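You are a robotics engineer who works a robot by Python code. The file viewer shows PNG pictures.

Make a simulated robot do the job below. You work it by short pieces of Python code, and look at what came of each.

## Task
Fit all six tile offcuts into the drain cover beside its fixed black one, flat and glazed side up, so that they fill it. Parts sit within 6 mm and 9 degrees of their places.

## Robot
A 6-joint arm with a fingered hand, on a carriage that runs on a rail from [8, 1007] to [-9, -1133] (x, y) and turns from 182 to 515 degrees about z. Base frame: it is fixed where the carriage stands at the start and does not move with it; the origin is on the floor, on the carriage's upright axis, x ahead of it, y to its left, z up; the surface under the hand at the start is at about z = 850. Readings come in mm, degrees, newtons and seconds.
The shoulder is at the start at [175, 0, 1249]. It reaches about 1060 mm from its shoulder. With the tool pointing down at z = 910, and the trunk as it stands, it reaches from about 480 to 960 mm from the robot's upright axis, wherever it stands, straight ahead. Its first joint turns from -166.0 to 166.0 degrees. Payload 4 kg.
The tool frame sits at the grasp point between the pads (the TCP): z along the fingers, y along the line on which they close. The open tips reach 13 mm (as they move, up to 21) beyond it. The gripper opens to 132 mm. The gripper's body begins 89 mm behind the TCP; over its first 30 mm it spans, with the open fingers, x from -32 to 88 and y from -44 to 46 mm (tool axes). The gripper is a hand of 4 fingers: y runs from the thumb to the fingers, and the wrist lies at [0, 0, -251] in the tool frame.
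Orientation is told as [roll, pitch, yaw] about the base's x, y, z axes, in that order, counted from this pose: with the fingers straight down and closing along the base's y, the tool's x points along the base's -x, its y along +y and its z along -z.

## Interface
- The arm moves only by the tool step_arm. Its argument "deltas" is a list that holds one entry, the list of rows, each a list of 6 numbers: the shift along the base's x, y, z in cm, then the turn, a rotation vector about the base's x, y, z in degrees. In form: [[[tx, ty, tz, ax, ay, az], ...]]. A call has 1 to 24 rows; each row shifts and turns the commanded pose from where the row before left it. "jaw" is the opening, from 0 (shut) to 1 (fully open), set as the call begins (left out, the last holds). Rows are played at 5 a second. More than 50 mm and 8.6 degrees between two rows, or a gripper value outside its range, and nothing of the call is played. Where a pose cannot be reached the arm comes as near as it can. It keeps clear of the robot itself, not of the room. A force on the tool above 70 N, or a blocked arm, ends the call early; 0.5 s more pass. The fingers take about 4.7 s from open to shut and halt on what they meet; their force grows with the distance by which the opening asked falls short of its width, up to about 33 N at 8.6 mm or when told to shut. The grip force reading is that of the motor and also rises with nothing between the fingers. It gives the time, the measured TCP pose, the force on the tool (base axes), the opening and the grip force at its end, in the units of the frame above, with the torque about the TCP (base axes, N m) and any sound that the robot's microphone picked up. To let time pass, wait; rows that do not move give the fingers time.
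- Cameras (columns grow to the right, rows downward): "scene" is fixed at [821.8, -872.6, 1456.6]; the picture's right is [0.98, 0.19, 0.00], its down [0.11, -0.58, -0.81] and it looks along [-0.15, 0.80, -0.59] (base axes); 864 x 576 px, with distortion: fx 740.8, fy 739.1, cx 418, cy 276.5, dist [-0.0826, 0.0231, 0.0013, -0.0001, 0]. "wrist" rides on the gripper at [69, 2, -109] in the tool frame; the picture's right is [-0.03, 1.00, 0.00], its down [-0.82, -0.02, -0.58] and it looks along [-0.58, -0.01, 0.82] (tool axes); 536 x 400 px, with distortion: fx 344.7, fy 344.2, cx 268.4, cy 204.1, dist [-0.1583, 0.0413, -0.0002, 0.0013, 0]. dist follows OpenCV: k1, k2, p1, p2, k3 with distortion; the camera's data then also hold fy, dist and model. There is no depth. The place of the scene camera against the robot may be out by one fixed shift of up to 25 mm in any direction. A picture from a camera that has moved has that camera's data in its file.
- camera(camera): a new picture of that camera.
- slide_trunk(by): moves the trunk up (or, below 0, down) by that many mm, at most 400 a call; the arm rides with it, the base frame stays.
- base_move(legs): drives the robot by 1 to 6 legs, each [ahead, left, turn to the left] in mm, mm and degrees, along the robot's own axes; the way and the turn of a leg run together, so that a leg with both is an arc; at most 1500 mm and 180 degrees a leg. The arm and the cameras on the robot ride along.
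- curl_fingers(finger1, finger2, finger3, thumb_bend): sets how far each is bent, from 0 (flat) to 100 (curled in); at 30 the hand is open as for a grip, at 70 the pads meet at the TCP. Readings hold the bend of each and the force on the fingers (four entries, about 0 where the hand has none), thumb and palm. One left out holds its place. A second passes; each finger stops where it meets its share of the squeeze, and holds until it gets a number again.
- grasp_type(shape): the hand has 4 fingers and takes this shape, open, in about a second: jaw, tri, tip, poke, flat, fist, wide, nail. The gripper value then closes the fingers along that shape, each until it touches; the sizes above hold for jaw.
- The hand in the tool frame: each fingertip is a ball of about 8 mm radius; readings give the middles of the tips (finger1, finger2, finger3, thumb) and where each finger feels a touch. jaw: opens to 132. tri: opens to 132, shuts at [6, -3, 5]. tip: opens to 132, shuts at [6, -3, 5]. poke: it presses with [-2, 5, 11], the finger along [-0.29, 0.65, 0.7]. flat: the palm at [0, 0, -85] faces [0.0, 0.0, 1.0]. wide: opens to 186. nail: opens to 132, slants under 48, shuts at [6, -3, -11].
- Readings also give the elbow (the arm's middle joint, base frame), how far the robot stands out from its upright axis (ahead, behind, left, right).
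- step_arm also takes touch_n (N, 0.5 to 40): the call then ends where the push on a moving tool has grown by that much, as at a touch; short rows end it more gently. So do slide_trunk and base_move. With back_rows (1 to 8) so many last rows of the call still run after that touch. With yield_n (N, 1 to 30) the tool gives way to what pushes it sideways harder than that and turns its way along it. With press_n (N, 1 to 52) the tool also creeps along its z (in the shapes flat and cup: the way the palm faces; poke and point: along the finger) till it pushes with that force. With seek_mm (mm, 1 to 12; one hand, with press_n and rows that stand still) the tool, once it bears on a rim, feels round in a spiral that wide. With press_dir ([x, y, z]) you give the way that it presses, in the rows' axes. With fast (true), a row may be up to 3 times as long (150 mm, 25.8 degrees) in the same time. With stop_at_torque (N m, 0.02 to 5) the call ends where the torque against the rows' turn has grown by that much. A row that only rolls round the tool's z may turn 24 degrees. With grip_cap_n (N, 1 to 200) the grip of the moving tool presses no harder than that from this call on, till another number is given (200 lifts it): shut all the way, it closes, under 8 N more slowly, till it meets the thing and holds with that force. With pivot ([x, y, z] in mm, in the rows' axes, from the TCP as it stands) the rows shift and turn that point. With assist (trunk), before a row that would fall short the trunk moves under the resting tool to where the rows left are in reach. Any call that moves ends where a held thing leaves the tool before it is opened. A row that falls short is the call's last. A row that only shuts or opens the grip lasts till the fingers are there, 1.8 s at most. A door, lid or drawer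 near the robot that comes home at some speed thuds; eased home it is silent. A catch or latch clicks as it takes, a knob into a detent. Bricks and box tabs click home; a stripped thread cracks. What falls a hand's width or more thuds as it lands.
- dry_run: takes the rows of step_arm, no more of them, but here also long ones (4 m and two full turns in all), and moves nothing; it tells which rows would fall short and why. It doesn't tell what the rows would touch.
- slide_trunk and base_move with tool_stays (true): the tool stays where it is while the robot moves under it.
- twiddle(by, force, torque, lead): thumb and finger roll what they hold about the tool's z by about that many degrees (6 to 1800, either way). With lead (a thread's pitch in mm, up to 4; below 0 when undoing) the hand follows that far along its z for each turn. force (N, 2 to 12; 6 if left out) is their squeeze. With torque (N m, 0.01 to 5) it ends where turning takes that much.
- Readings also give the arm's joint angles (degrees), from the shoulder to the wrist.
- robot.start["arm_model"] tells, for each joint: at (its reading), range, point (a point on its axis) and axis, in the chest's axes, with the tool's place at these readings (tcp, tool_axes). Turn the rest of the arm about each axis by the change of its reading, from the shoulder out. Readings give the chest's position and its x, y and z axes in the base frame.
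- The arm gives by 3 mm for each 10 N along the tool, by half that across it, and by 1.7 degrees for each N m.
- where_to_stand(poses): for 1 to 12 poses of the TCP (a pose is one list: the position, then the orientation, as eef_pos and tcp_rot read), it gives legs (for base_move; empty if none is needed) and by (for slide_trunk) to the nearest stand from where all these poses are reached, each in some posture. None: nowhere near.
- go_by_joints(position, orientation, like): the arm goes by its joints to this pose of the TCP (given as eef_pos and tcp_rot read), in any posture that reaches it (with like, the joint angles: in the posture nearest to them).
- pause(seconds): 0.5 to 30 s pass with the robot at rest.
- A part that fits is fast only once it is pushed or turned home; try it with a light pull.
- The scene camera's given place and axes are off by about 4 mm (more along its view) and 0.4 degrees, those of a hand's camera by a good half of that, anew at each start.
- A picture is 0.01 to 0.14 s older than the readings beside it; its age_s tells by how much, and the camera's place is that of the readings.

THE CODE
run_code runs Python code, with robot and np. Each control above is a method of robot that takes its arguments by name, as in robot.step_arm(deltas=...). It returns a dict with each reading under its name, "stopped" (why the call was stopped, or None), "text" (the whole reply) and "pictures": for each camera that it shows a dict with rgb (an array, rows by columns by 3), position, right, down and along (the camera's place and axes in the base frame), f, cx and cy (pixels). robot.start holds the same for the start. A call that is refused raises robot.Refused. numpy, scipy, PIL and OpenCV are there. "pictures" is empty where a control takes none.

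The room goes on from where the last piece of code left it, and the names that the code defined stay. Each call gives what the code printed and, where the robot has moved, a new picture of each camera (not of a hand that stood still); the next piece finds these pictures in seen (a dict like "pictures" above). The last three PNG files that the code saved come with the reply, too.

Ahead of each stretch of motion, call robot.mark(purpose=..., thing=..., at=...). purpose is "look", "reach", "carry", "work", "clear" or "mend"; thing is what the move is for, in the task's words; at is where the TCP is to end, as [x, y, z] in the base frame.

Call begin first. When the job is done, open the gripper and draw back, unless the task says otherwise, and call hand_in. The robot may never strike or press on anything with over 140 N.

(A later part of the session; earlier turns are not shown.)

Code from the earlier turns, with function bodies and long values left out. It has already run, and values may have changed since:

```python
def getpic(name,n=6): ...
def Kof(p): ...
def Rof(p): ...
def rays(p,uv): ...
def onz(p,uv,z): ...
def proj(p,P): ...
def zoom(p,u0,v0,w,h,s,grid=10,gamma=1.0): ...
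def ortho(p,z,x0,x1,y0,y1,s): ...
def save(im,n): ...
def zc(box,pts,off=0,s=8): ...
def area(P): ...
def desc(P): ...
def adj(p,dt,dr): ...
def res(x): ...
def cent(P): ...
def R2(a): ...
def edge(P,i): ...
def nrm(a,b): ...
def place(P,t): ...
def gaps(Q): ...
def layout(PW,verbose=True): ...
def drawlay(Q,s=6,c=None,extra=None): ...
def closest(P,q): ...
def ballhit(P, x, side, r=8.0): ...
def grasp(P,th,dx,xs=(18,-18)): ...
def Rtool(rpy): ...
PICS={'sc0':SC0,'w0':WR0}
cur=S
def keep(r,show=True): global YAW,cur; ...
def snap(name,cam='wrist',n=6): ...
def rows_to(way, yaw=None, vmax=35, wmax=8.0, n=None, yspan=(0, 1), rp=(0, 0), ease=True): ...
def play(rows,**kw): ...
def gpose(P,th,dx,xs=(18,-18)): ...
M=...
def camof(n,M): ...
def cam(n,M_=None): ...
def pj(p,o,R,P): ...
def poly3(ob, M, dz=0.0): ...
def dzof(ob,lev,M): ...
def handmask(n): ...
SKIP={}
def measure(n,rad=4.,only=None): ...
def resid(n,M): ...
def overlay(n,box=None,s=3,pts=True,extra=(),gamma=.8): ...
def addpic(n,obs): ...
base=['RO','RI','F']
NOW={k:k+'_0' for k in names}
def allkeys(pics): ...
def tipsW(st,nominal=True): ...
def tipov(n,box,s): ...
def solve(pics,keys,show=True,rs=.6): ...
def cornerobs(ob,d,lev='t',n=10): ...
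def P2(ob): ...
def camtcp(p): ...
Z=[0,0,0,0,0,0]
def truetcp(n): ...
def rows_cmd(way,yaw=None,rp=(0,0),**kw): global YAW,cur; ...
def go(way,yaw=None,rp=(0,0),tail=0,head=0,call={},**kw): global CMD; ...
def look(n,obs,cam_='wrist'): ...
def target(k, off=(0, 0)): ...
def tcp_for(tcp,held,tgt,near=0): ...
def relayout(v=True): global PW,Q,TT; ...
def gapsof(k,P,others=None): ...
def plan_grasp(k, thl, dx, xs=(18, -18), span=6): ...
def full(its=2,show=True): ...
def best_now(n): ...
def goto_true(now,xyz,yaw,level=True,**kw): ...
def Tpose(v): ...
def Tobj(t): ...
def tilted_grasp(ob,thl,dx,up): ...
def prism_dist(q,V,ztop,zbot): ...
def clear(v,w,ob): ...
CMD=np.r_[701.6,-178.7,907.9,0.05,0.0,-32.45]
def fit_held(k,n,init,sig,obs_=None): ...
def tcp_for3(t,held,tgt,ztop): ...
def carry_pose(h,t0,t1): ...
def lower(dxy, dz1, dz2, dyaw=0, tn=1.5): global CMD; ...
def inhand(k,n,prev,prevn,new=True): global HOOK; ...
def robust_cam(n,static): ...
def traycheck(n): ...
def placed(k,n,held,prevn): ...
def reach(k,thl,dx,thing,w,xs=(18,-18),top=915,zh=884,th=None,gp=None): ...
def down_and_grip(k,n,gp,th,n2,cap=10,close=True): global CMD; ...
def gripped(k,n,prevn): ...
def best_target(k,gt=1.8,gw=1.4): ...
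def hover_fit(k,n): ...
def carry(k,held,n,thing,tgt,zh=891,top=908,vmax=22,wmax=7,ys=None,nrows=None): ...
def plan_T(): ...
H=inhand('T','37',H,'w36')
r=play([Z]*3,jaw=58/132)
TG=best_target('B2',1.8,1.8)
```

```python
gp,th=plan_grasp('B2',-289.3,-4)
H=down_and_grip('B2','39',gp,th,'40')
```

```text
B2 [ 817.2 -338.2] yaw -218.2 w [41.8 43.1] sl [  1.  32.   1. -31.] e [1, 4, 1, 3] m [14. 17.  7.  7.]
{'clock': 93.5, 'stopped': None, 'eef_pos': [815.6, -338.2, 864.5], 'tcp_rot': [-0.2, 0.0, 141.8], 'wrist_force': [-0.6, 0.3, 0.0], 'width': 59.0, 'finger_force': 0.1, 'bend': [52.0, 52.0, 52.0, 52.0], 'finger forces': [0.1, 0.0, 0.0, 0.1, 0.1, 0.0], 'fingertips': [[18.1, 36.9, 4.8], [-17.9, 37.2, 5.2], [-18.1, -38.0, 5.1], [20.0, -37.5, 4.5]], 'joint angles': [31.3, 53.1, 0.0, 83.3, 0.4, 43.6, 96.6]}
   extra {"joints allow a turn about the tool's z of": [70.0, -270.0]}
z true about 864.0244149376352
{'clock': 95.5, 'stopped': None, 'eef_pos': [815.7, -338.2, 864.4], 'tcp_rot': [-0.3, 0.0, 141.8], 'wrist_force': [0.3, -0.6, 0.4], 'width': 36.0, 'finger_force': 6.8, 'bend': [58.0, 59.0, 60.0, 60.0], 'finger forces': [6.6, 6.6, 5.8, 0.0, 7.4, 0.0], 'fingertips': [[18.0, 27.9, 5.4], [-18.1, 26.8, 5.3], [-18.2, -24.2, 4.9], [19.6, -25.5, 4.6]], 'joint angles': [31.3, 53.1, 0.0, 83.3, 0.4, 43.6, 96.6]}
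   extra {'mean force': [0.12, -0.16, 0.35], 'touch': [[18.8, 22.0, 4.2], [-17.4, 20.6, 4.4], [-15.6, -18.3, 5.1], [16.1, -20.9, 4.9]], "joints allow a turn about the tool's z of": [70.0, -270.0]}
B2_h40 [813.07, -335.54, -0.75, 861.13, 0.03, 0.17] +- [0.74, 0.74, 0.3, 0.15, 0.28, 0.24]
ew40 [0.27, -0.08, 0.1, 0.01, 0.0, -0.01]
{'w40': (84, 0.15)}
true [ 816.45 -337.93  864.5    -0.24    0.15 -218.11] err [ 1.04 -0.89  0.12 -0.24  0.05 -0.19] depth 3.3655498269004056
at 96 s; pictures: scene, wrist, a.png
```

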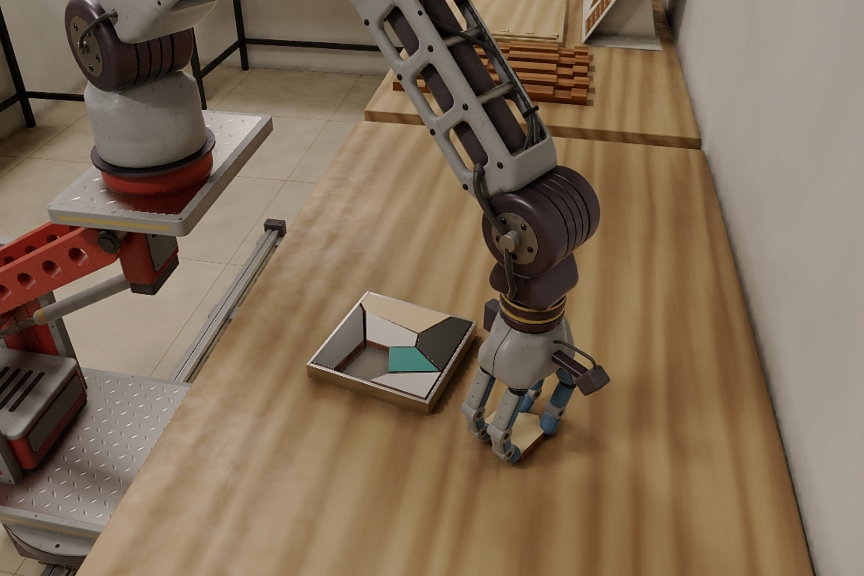

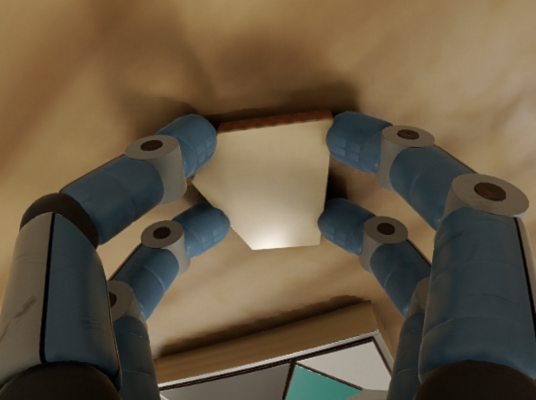

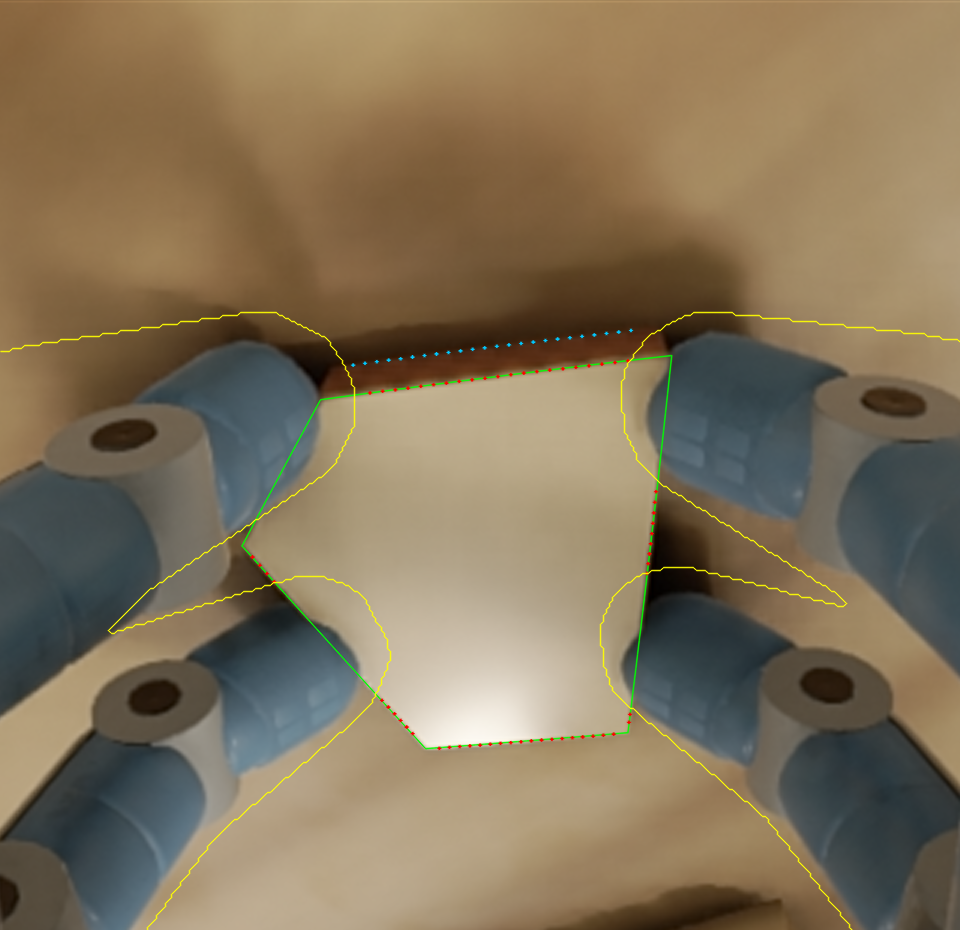

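```python
r=carry('B2',H,'40','five-sided beige tile offcut',TG,zh=892,top=909,vmax=20)
if not r['stopped']:
    H=inhand('B2','41',H,'w40'); print(gapsof('B2',P2(H)),TG-M[H][:3])
    save(overlay('w41'),'a.png'); save(overlay('sc41',(295,280,190,140),6),'b.png')
```

```text
[ 638.09781034 -280.71482146] -289.9237719545903
13 rows 6.509492494491035
{'clock': 98.6, 'stopped': None, 'eef_pos': [637.9, -280.7, 892.0], 'tcp_rot': [-0.1, 0.1, 70.3], 'wrist_force': [-0.8, 0.4, -1.1], 'width': 36.2, 'finger_force': 6.3, 'bend': [58.0, 59.0, 60.0, 60.0], 'finger forces': [6.6, 6.7, 5.7, 0.0, 7.3, 0.0], 'fingertips': [[18.0, 27.9, 5.4], [-18.1, 26.8, 5.3], [-18.2, -24.2, 4.9], [19.6, -25.5, 4.6]], 'joint angles': [36.5, 34.5, 0.0, 119.8, -0.1, 25.6, 163.2]}
   extra {'touch': [[18.7, 21.4, 5.2], [-18.2, 20.9, 5.3], [-15.5, -18.0, 5.1], [16.3, -20.8, 4.9]], "joints allow a turn about the tool's z of": [10.0, -330.0]}
CMD [ 637.58 -280.27  891.91    0.      0.1  -289.74]
[(439, [0.0, 0.3, -0.4]), (433, [0.0, 0.3, -0.4]), (425, [0.1, 0.3, -0.4]), (355, [-0.9, 0.1, -0.8]), (313, [-2.4, -0.7, 0.9]), (297, [-0.4, 2.4, 5.2]), (278, [3.0, 0.8, -1.1]), (262, [0.5, 0.9, 2.7]), (258, [1.5, 1.6, 4.3]), (247, [2.0, 0.6, 2.3]), (230, [2.4, -0.3, -0.7]), (228, [1.7, 1.1, 4.8]), (225, [2.5, 2.8, 5.5]), (206, [-1.7, -1.5, -2.3]), (185, [-1.0, -1.4, -2.2]), (178, [1.7, -1.9, -5.0]), (170, [1.4, -2.0, -4.8]), (162, [-1.2, -2.4, -3.9]), (157, [0.2, -0.9, -1.8]), (147, [2.3, -0.6, -2.2]), (120, [2.6, -2.6, -4.2])]
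ew41 [0.07, 0.3, -0.34, -0.03, -0.1, -0.08]
B2_h41 [639.37, -277.92, -72.15, 888.18, 0.94, -0.04] +- [0.15, 0.15, 0.3, 0.2, 0.23, 0.36]
{'w41': (674, 0.22), 'sc41': (693, 0.18)}
true [ 638.31 -281.43  891.35   -0.18    0.17 -289.65] err [ 0.73 -1.16 -0.56 -0.18  0.07  0.08]
{'K2': [2.2, 2.4], 'RI1': [0.6, 0.8], 'W22': [1.0, 1.4], 'T2': [1.2, 2.2], 'W11': [3.1, 3.5]} [-0.06007785  1.16224297 -0.42267513]
at 99 s; pictures: scene, wrist, a.png, b.png
```

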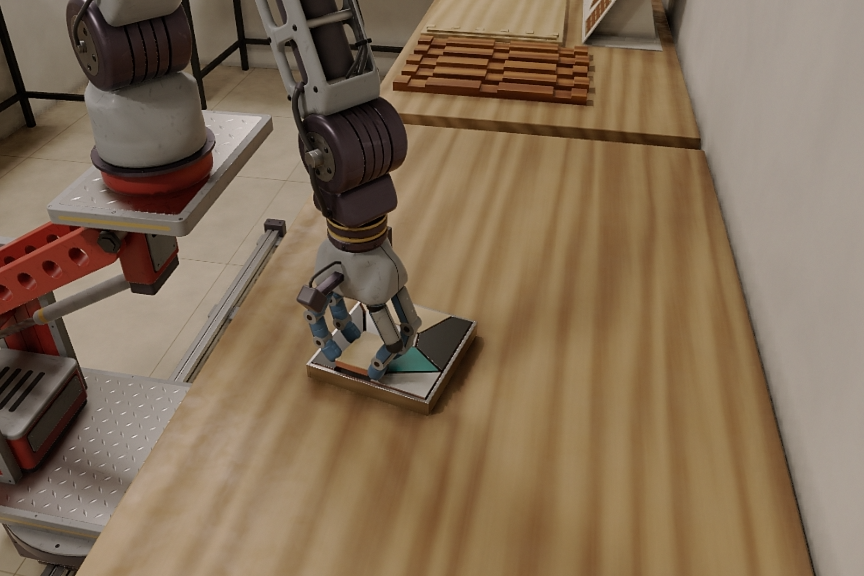

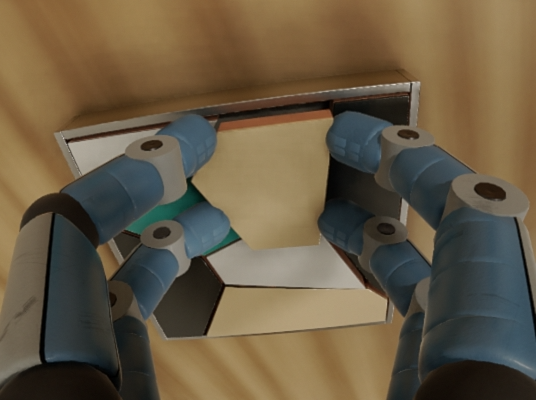

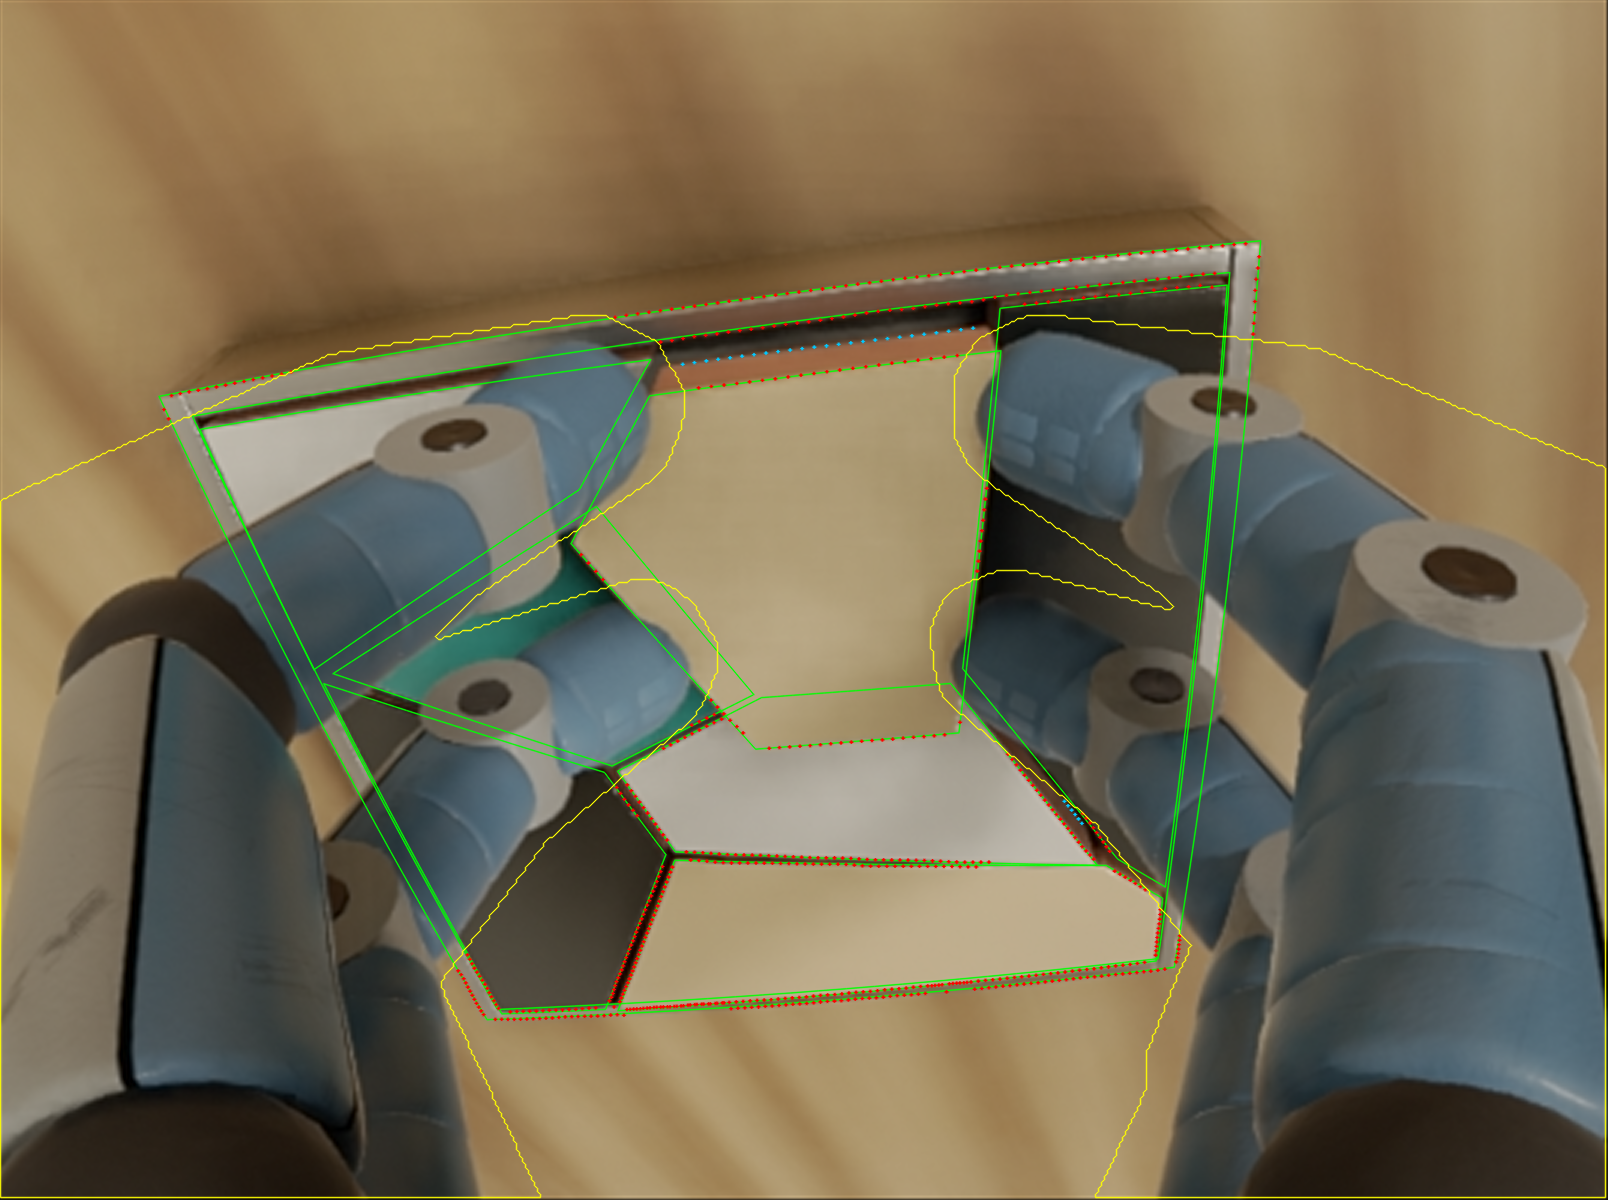

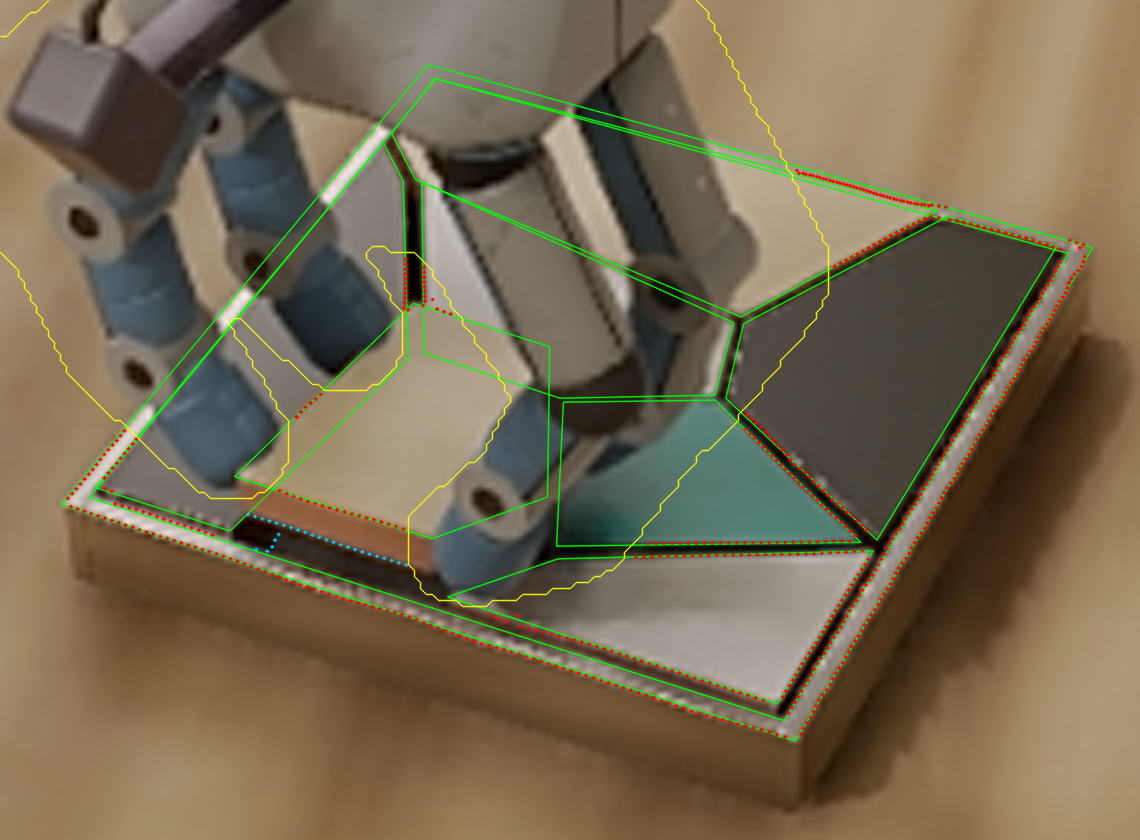

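```python
lower((0,.9),3.5,4,0)
H=inhand('B2','42',H,'w41'); print(gapsof('B2',P2(H)),TG-M[H][:3]); print(poly3(H,M,9.46)[:,2])
save(np.hstack([overlay('w42',(160,80,200,200),4),zoom(PICS['w42'],160,80,200,200,4,20,.6)]),'a.png'); save(zoom(PICS['sc42'],305,310,110,90,10,20,.7),'b.png')
```

```text
{'clock': 100.3, 'stopped': "stopped in row 6: the force on the tool changed by as much as was asked; the commanded pose now lies on the row's line, as far along as the tool got", 'eef_pos': [637.4, -279.6, 886.7], 'tcp_rot': [0.0, 0.1, 70.4], 'wrist_force': [-0.2, 0.6, 0.5], 'width': 36.1, 'finger_force': 8.0, 'bend': [58.0, 59.0, 60.0, 60.0], 'finger forces': [7.3, 8.3, 6.7, 0.0, 9.1, 0.0], 'fingertips': [[18.0, 27.9, 5.4], [-18.1, 26.8, 5.3], [-18.2, -24.2, 4.9], [18.0, -25.7, 5.1]], 'joint angles': [36.4, 35.1, 0.0, 120.1, -0.1, 24.8, 163.2]}
   extra {'touch': [[19.1, 21.7, 5.1], [-18.7, 21.1, 5.9], [-15.1, -18.9, 5.0], [16.3, -20.3, 5.1]], "joints allow a turn about the tool's z of": [10.0, -330.0], 'stopped in row 6': "the force on the tool changed by as much as was asked; the commanded pose now lies on the row's line, as far along as the tool got"}
[(446, [1.0, -0.4, 1.3]), (441, [1.1, -0.3, 1.3]), (416, [0.9, -0.5, 1.0]), (379, [0.2, -1.0, 1.2]), (300, [0.6, -0.8, 0.6]), (285, [4.0, 0.1, 0.5]), (274, [-0.1, -0.5, -3.1]), (261, [1.9, 0.6, 1.8]), (254, [2.0, -1.9, -5.3]), (240, [-2.8, 0.2, 1.5]), (236, [-3.3, -1.8, -1.0]), (231, [-4.0, -1.2, 2.0]), (229, [2.9, -1.5, -2.4]), (226, [1.7, 0.9, 3.7]), (220, [1.2, 1.7, 5.2]), (212, [-1.0, -3.2, -2.1]), (202, [-1.2, -2.4, -3.1]), (199, [-2.3, 1.5, 3.9]), (190, [2.8, 2.5, 4.4]), (121, [-2.1, 2.0, 5.2]), (93, [2.1, 3.2, 4.6])]
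ew42 [1.06, -0.2, 1.11, 0.03, -0.1, 0.02]
B2_h42 [638.05, -276.84, -71.86, 882.34, 0.99, 0.0] +- [0.14, 0.14, 0.31, 0.2, 0.22, 0.35]
{'w42': (728, 0.23), 'sc42': (684, 0.16)}
true [ 637.   -280.49  885.49   -0.14    0.16 -289.59] err [-0.58 -1.12 -1.12 -0.14  0.06  0.14]
{'K2': [0.7, 0.7], 'RI1': [1.3, 1.6], 'W22': [2.6, 3.1], 'T2': [2.2, 3.4], 'W11': [2.4, 2.9]} [ 1.26463288  0.07786589 -0.70561683]
[873.32824222 873.45596343 872.53893005 872.38118934 872.63145211]
at 100 s; pictures: scene, wrist, a.png, b.png
```

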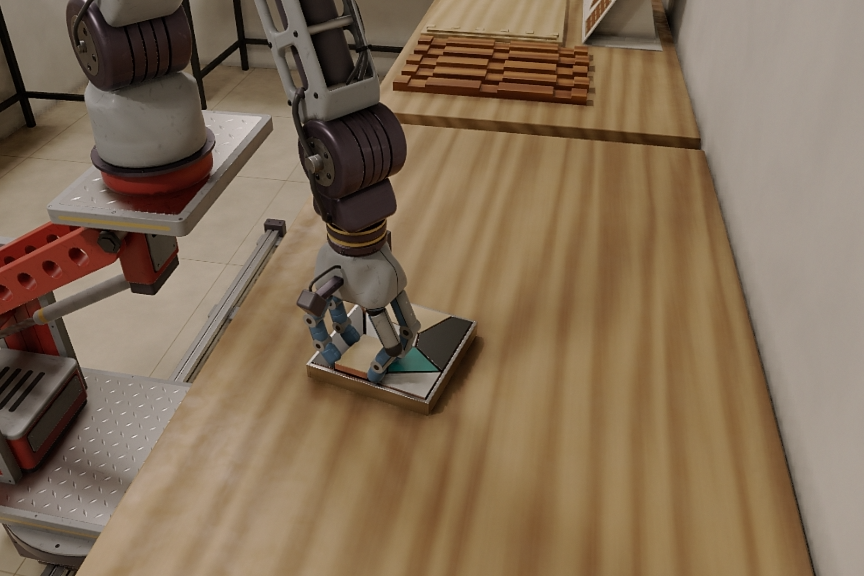

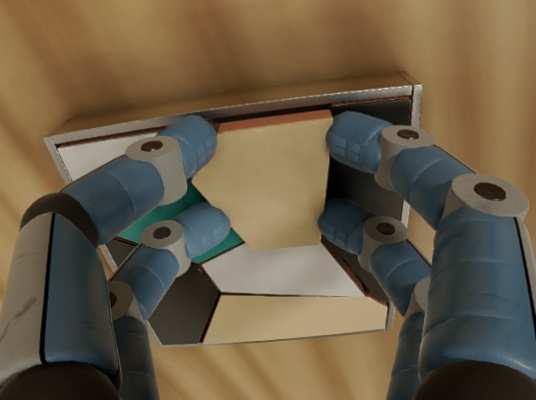

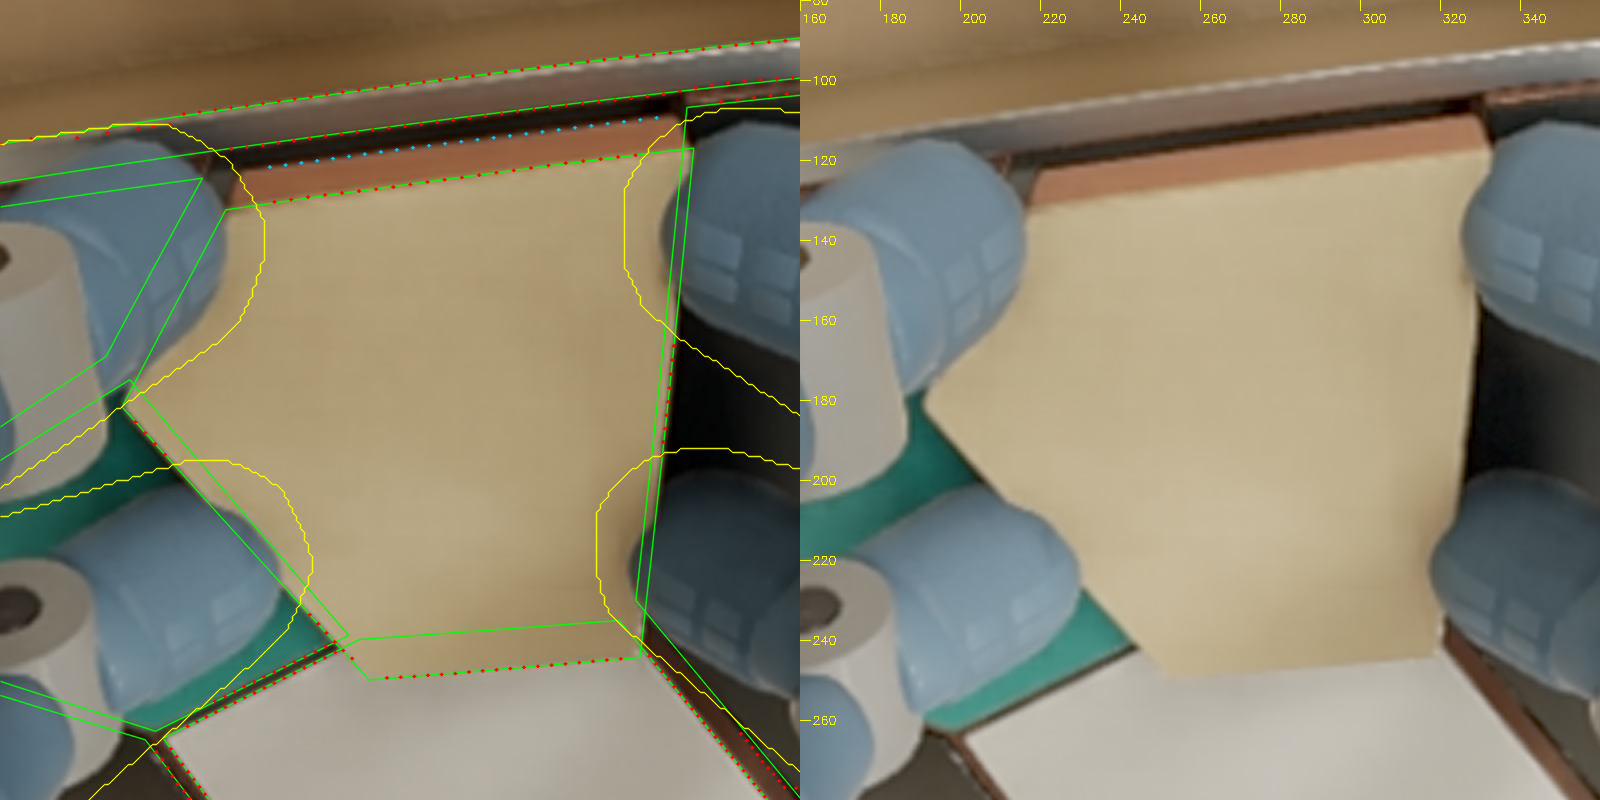

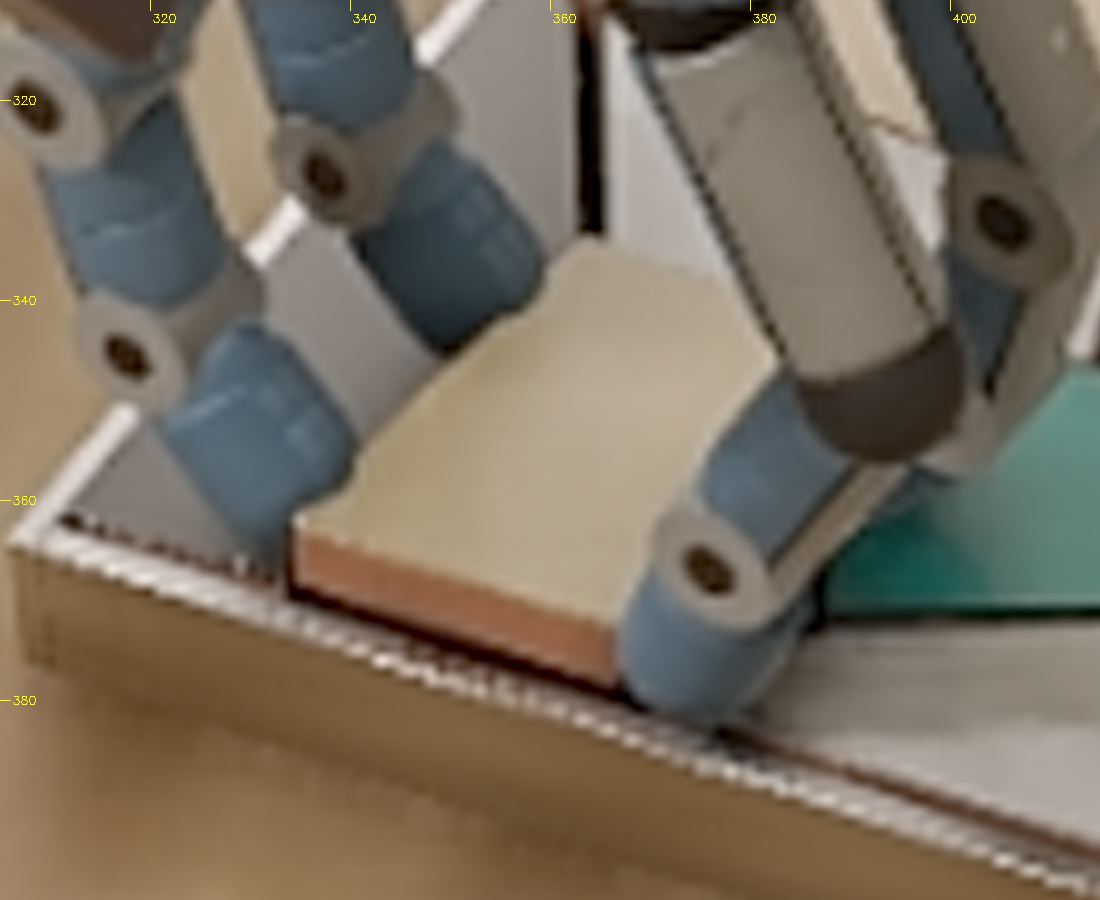

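```python
go([CMD[:3]+[.75,.15,.15]],CMD[5],tuple(CMD[3:5]),n=1,tail=1)
H=inhand('B2','43',H,'w42'); print(gapsof('B2',P2(H)),TG-M[H][:3]); print(poly3(H,M,9.46)[:,2])
save(np.hstack([overlay('w43',(160,80,200,200),4),zoom(PICS['w43'],160,80,200,200,4,20,.6)]),'a.png')
```

```text
{'clock': 100.8, 'stopped': None, 'eef_pos': [638.1, -279.9, 885.5], 'tcp_rot': [0.0, 0.1, 70.4], 'wrist_force': [0.3, 0.2, -0.5], 'width': 36.1, 'finger_force': 8.1, 'bend': [58.0, 59.0, 60.0, 60.0], 'finger forces': [7.6, 8.0, 6.8, 0.0, 9.4, 0.0], 'fingertips': [[18.0, 27.9, 5.4], [-18.1, 26.8, 5.3], [-18.2, -24.2, 4.9], [18.0, -25.7, 5.1]], 'joint angles': [36.4, 35.2, 0.0, 119.9, -0.1, 24.9, 163.3]}
   extra {'touch': [[19.2, 23.6, 5.3], [-18.0, 22.2, 4.9], [-14.2, -19.0, 5.0], [15.6, -20.5, 6.2]], "joints allow a turn about the tool's z of": [10.0, -330.0]}
CMD [ 638.33 -279.22  886.76    0.      0.1  -289.74]
[(452, [-0.4, 0.0, 0.7]), (445, [-0.4, 0.0, 0.7]), (419, [-0.4, 0.1, 0.7]), (364, [-1.2, -0.4, 0.3]), (311, [-1.1, -0.6, 0.2]), (292, [-0.1, 0.4, 1.0]), (281, [-1.0, -0.3, -3.5]), (259, [-2.5, -0.2, -0.4]), (256, [-2.9, -0.6, 1.7]), (254, [-0.7, -0.7, -2.6]), (242, [1.3, 2.4, 4.1]), (237, [0.3, 1.3, 3.0]), (233, [-1.9, 1.5, 2.7]), (227, [-3.6, 2.6, 6.3]), (220, [1.8, -1.5, -2.8]), (202, [-2.2, -0.8, -0.6]), (191, [-1.8, -2.6, -2.9]), (180, [1.4, 3.0, 3.7]), (167, [1.5, 3.1, 3.9]), (153, [5.3, 1.9, 4.1]), (108, [2.4, -2.5, -3.5])]
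ew43 [-0.41, 0.08, 0.63, -0.01, -0.1, 0.02]
B2_h43 [639.03, -276.7, -71.84, 882.39, 1.04, -0.0] +- [0.14, 0.14, 0.31, 0.2, 0.22, 0.35]
{'w43': (709, 0.23), 'sc43': (668, 0.17)}
true [ 637.96 -280.35  885.51   -0.16    0.19 -289.58] err [-0.36 -1.13 -1.26 -0.16  0.09  0.16]
{'K2': [1.6, 1.5], 'RI1': [1.6, 2.0], 'W22': [2.1, 2.6], 'T2': [1.2, 2.4], 'W11': [2.0, 2.6]} [ 0.28106104 -0.06280397 -0.729908  ]
[873.4031189  873.53478126 872.56567767 872.40354286 872.66933208]
at 101 s; pictures: scene, wrist, a.png
```

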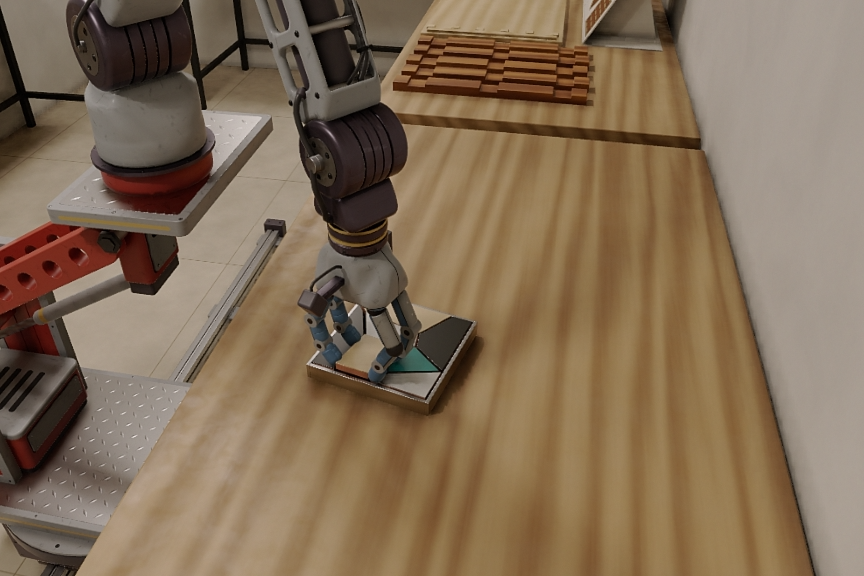

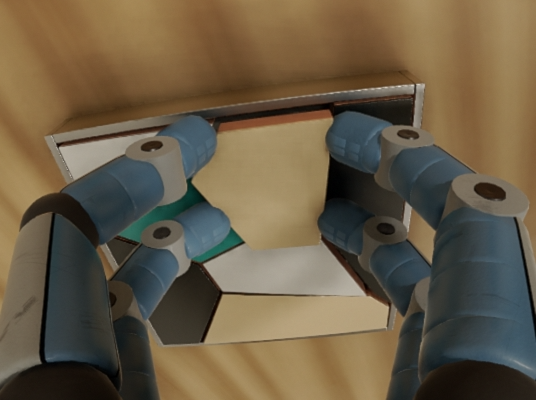

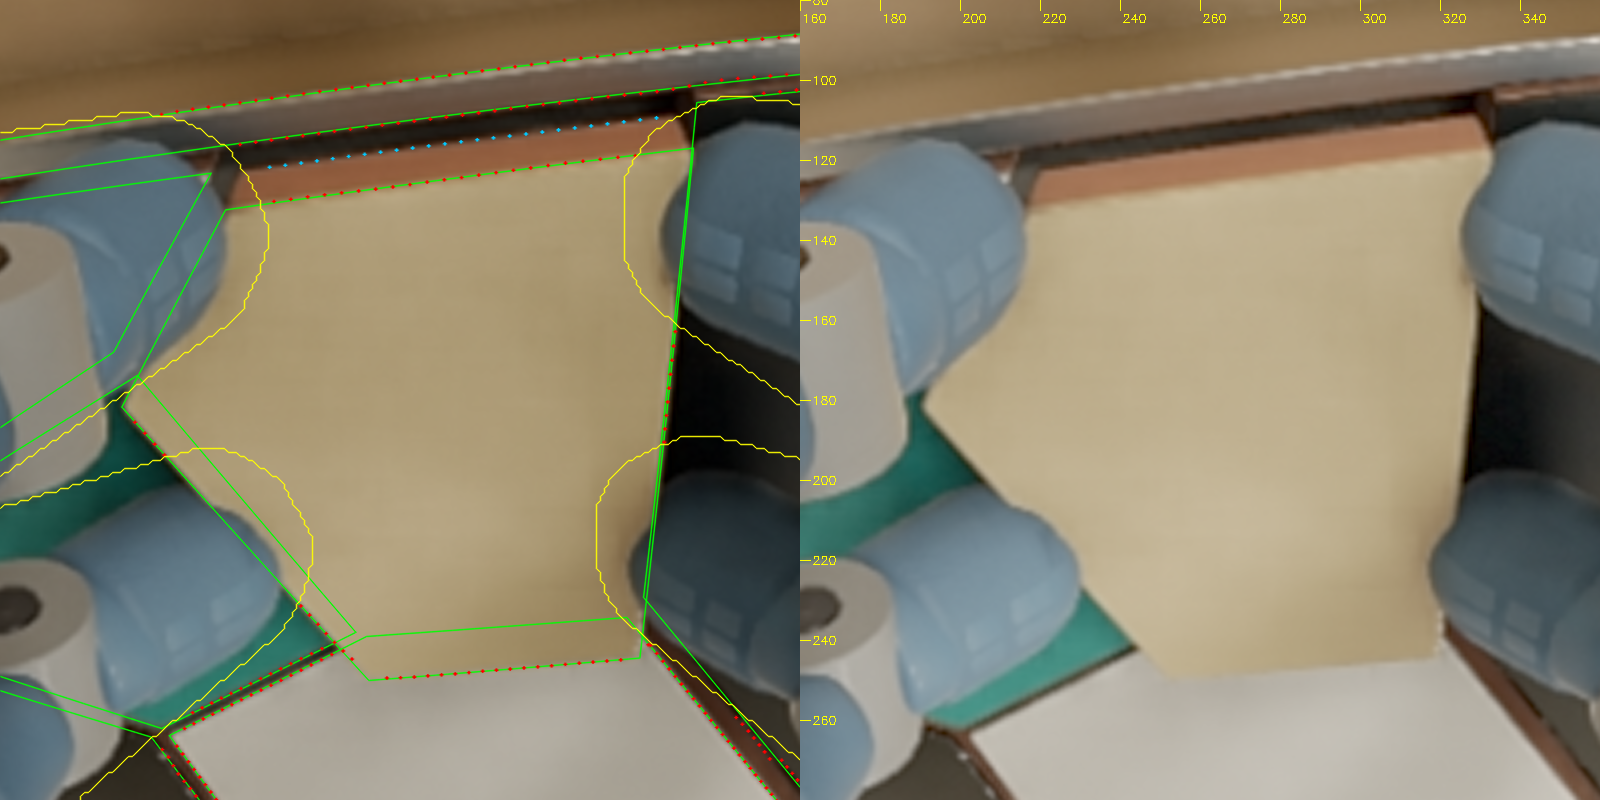

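```python
robot.mark(purpose='clear',thing='five-sided beige tile offcut',at=[float(v) for v in cur['eef_pos']])
r=play([Z]*3,jaw=50/132)
placed('B2','44',H,'43')
```

```text
{'clock': 102.4, 'stopped': None, 'eef_pos': [638.1, -279.9, 885.8], 'tcp_rot': [0.0, 0.0, 70.4], 'wrist_force': [0.5, -0.2, 0.2], 'width': 50.6, 'finger_force': 0.1, 'bend': [53.0, 54.0, 55.0, 55.0], 'finger forces': [0.1, 0.4, 0.3, 0.0, 0.0, 0.0], 'fingertips': [[18.2, 34.5, 5.3], [-18.0, 35.3, 5.0], [-18.8, -33.1, 5.6], [19.4, -32.3, 5.6]], 'joint angles': [36.4, 35.1, 0.0, 119.9, -0.1, 24.9, 163.2]}
   extra {'mean force': [0.18, -0.23, 0.55], 'touch': [None, [-18.9, 35.2, 15.8], None, None], "joints allow a turn about the tool's z of": [10.0, -330.0]}
ew44 [-0.42, 0.22, 0.4, 0.02, -0.09, 0.02]
B2_in44 [638.41, -276.4, -72.38] +- [0.08, 0.07, 0.18]
{'w44': (886, 0.25), 'sc44': (709, 0.17)}
{'K2': [0.6, 1.1], 'RI1': [2.0, 2.0], 'W22': [2.8, 3.1], 'T2': [1.9, 2.8], 'W11': [2.0, 2.3]} [ 639.56802818 -277.26157007  -72.15909119]
free: 873.13 B2_in44 [638.49, -276.1, -72.39, 872.55, 0.08, 0.13] +- [0.07, 0.11, 0.19, 0.18, 0.26, 0.44]
{'w44': (886, 0.23), 'sc44': (709, 0.16)}
at 102 s; pictures: scene, wrist, a.png, b.png
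```

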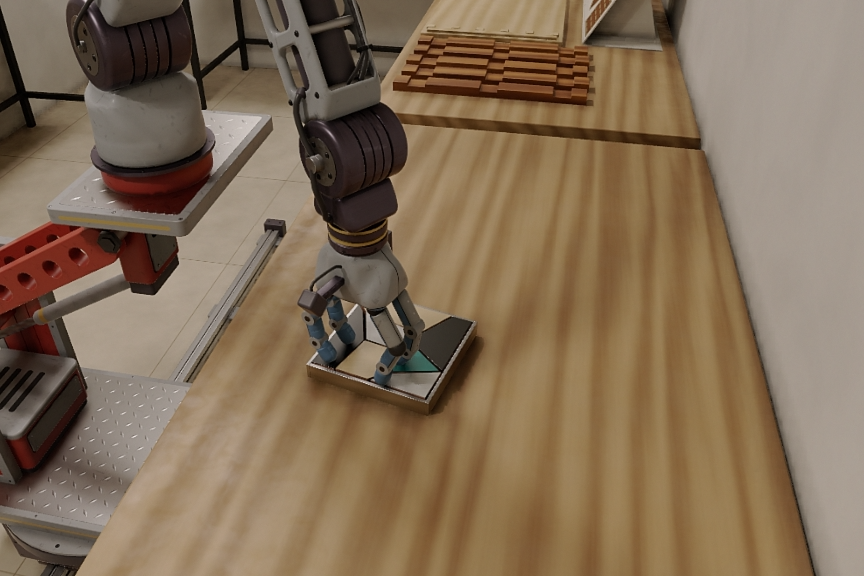

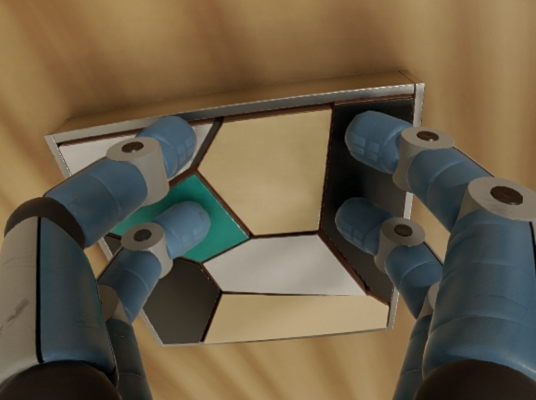

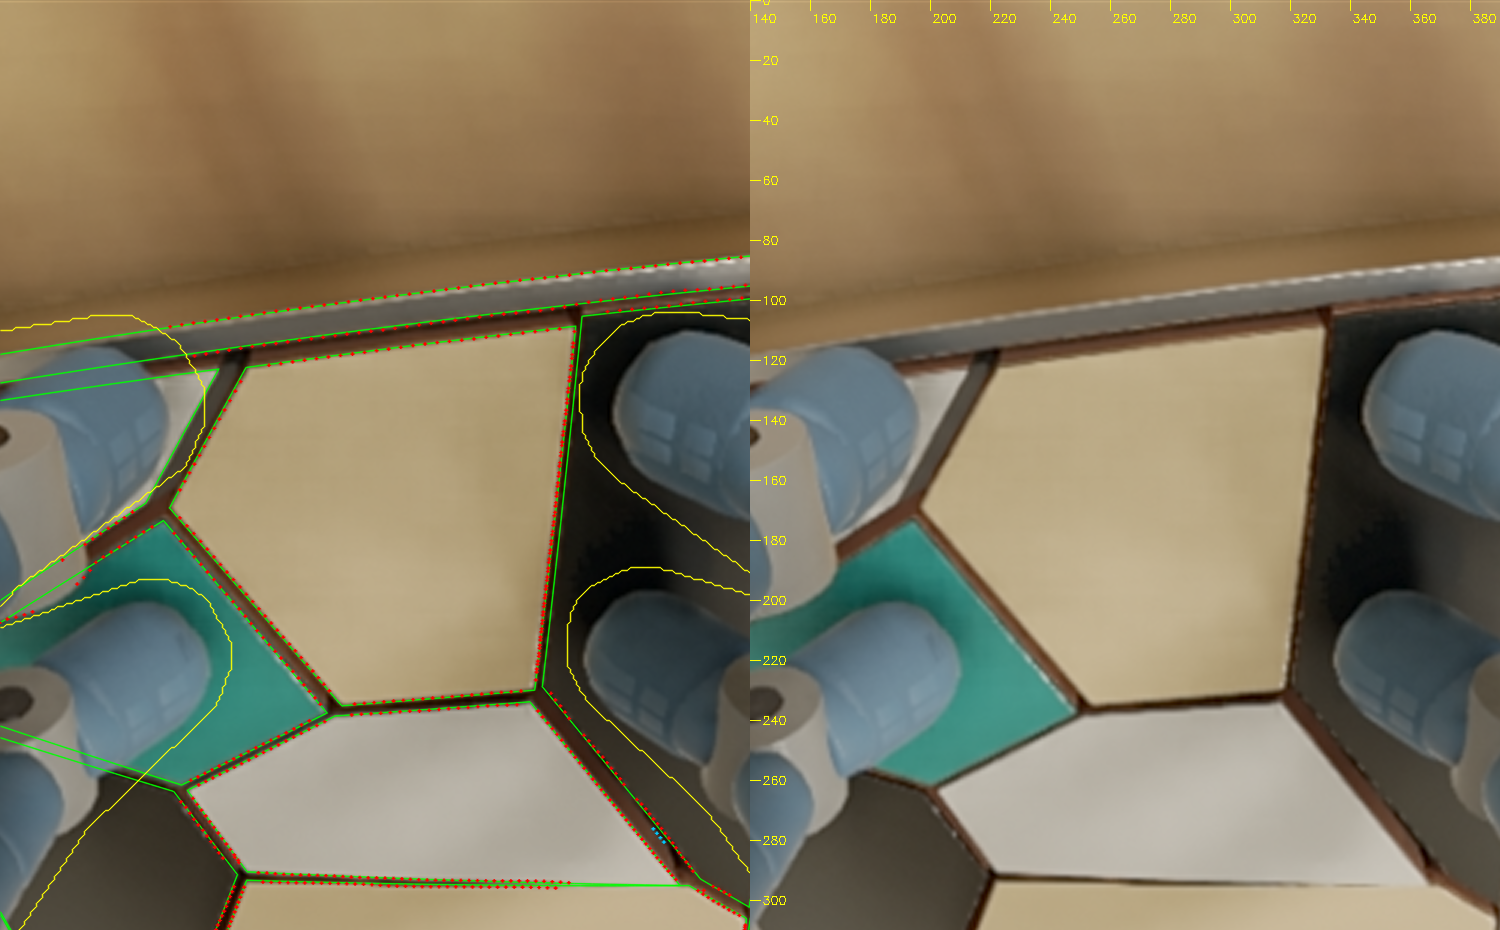

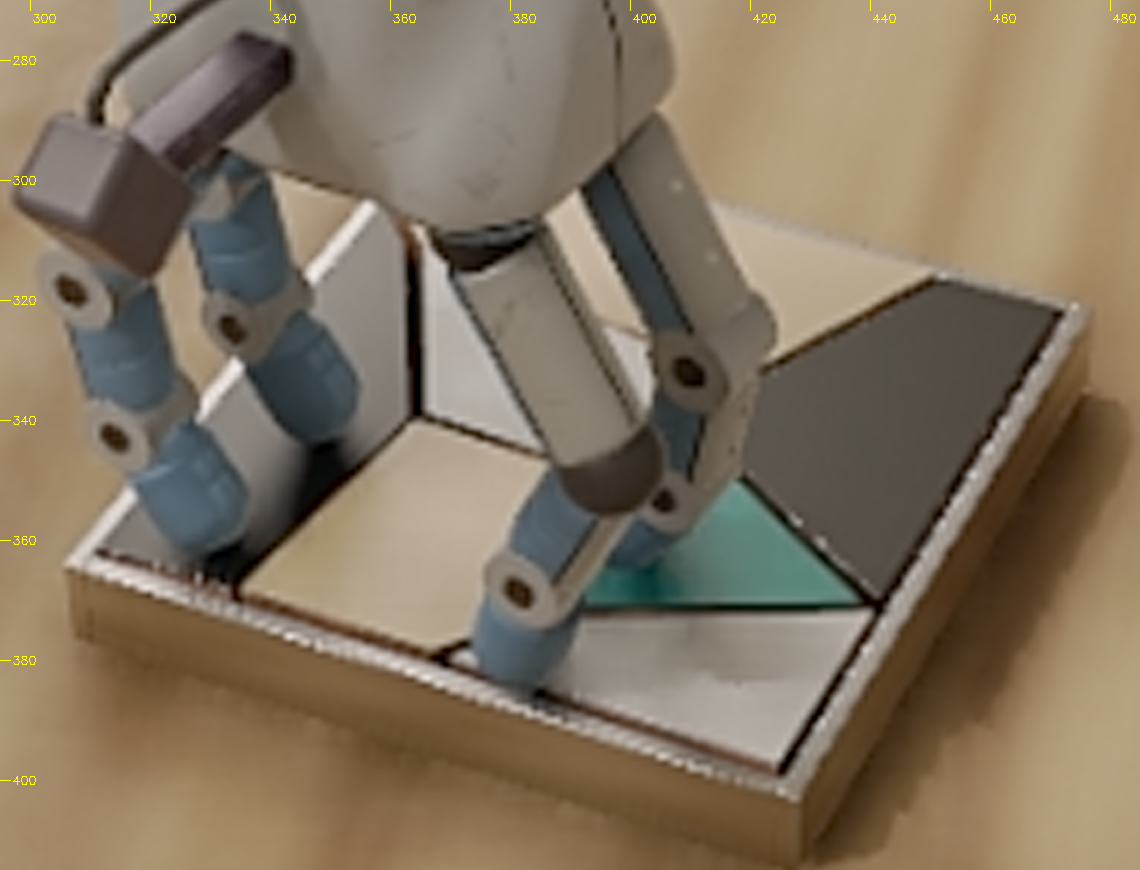

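```python
robot.mark(purpose='clear',thing='drain cover with the tile offcuts',at=[638.,-280.,1030.])
go([CMD[:3]+[0,0,144]],CMD[5],tuple(CMD[3:5]),vmax=24,tail=1,call=dict(jaw=.75))
obs=base+list(NOW.values()); look('w45',obs); look('sc45',obs,'scene'); SKIP['sc45']={('F',3,'g'),('F',3,'b'),('RI',1,'t')}
HOOK=None; robust_cam('w45',obs)
ps=['w45','sc45']
for it in range(2):
    for q in ps: measure(q,2.5 if q[0]=='w' else 2)
    solve(ps,['ew45']+list(NOW.values()),False)
traycheck('sc45')
for k,ob in NOW.items():
    s=M[ob].copy(); d=s-target(k); M[ob]=np.r_[s,873.1,0,0]; solve(ps,[ob],False,1); f=M[ob].copy(); M[ob]=s
    print(k,'off %.1f mm %.1f deg'%(np.hypot(*d[:2]),d[2]),'top z %.1f tilt'%f[3],f[4:].round(1))
print('fixed tile top',poly3('F',M)[0,2])
save(zoom(PICS['sc45'],295,275,190,145,7,0,.8),'b.png'); save(ortho(cam('w45'),873.1,560,770,-340,-135,4),'a.png')
```

```text
{'clock': 104.4, 'stopped': None, 'eef_pos': [638.2, -280.4, 1031.2], 'tcp_rot': [-0.1, 0.1, 70.4], 'wrist_force': [-0.1, 0.1, 0.7], 'width': 98.0, 'finger_force': 0.0, 'bend': [40.0, 40.0, 40.0, 41.0], 'finger forces': [0.0, 0.1, 0.0, 0.1, 0.1, 0.0], 'fingertips': [[18.3, 57.6, 6.1], [-17.9, 56.5, 6.1], [-18.6, -57.1, 5.6], [18.5, -57.5, 4.9]], 'joint angles': [36.3, 19.7, 0.0, 116.1, -0.1, 44.1, 163.3]}
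   extra {"joints allow a turn about the tool's z of": [10.0, -330.0]}
CMD [ 638.33 -279.22 1030.76    0.      0.1  -289.74]
[(1085, [-0.3, 0.4, 0.9]), (1078, [-0.2, 0.2, 0.9]), (1075, [-0.2, 0.4, 0.9]), (1069, [-0.4, -0.0, 1.0]), (1063, [-0.2, 0.4, 0.9]), (1037, [-0.6, -0.5, 1.1]), (1020, [-0.2, -0.1, 1.1]), (947, [-0.9, -0.7, 1.1]), (846, [0.7, -0.3, 0.6]), (699, [2.8, -0.8, 0.8]), (653, [1.8, 0.9, 4.4]), (628, [1.6, 1.5, 3.9]), (620, [-1.8, -2.1, -0.6]), (551, [0.8, 1.7, 3.6]), (509, [-2.0, -2.8, 6.3]), (488, [-2.3, -1.3, 5.6]), (461, [-2.0, 0.7, 1.3]), (449, [-0.8, 1.2, 2.3]), (415, [0.7, -0.6, 0.7]), (365, [0.3, -3.2, 5.6]), (287, [-3.1, -1.6, 2.3])]
tray shift sc45 [-0.16  0.05  0.08]
B1 off 0.5 mm 1.1 deg top z 873.8 tilt [ 0.1 -0.1]
K off 1.6 mm -0.4 deg top z 872.8 tilt [ 1.5 -1.6]
B2 off 1.4 mm -0.3 deg top z 872.9 tilt [-0.8 -0.4]
W2 off 0.6 mm -0.2 deg top z 872.6 tilt [0.3 0.4]
T off 1.3 mm -1.4 deg top z 874.0 tilt [1.9 1.2]
W1 off 0.5 mm -0.5 deg top z 873.3 tilt [-1.3 -0.4]
fixed tile top 873.1276184208327
at 104 s; pictures: scene, wrist, b.png, a.png
```

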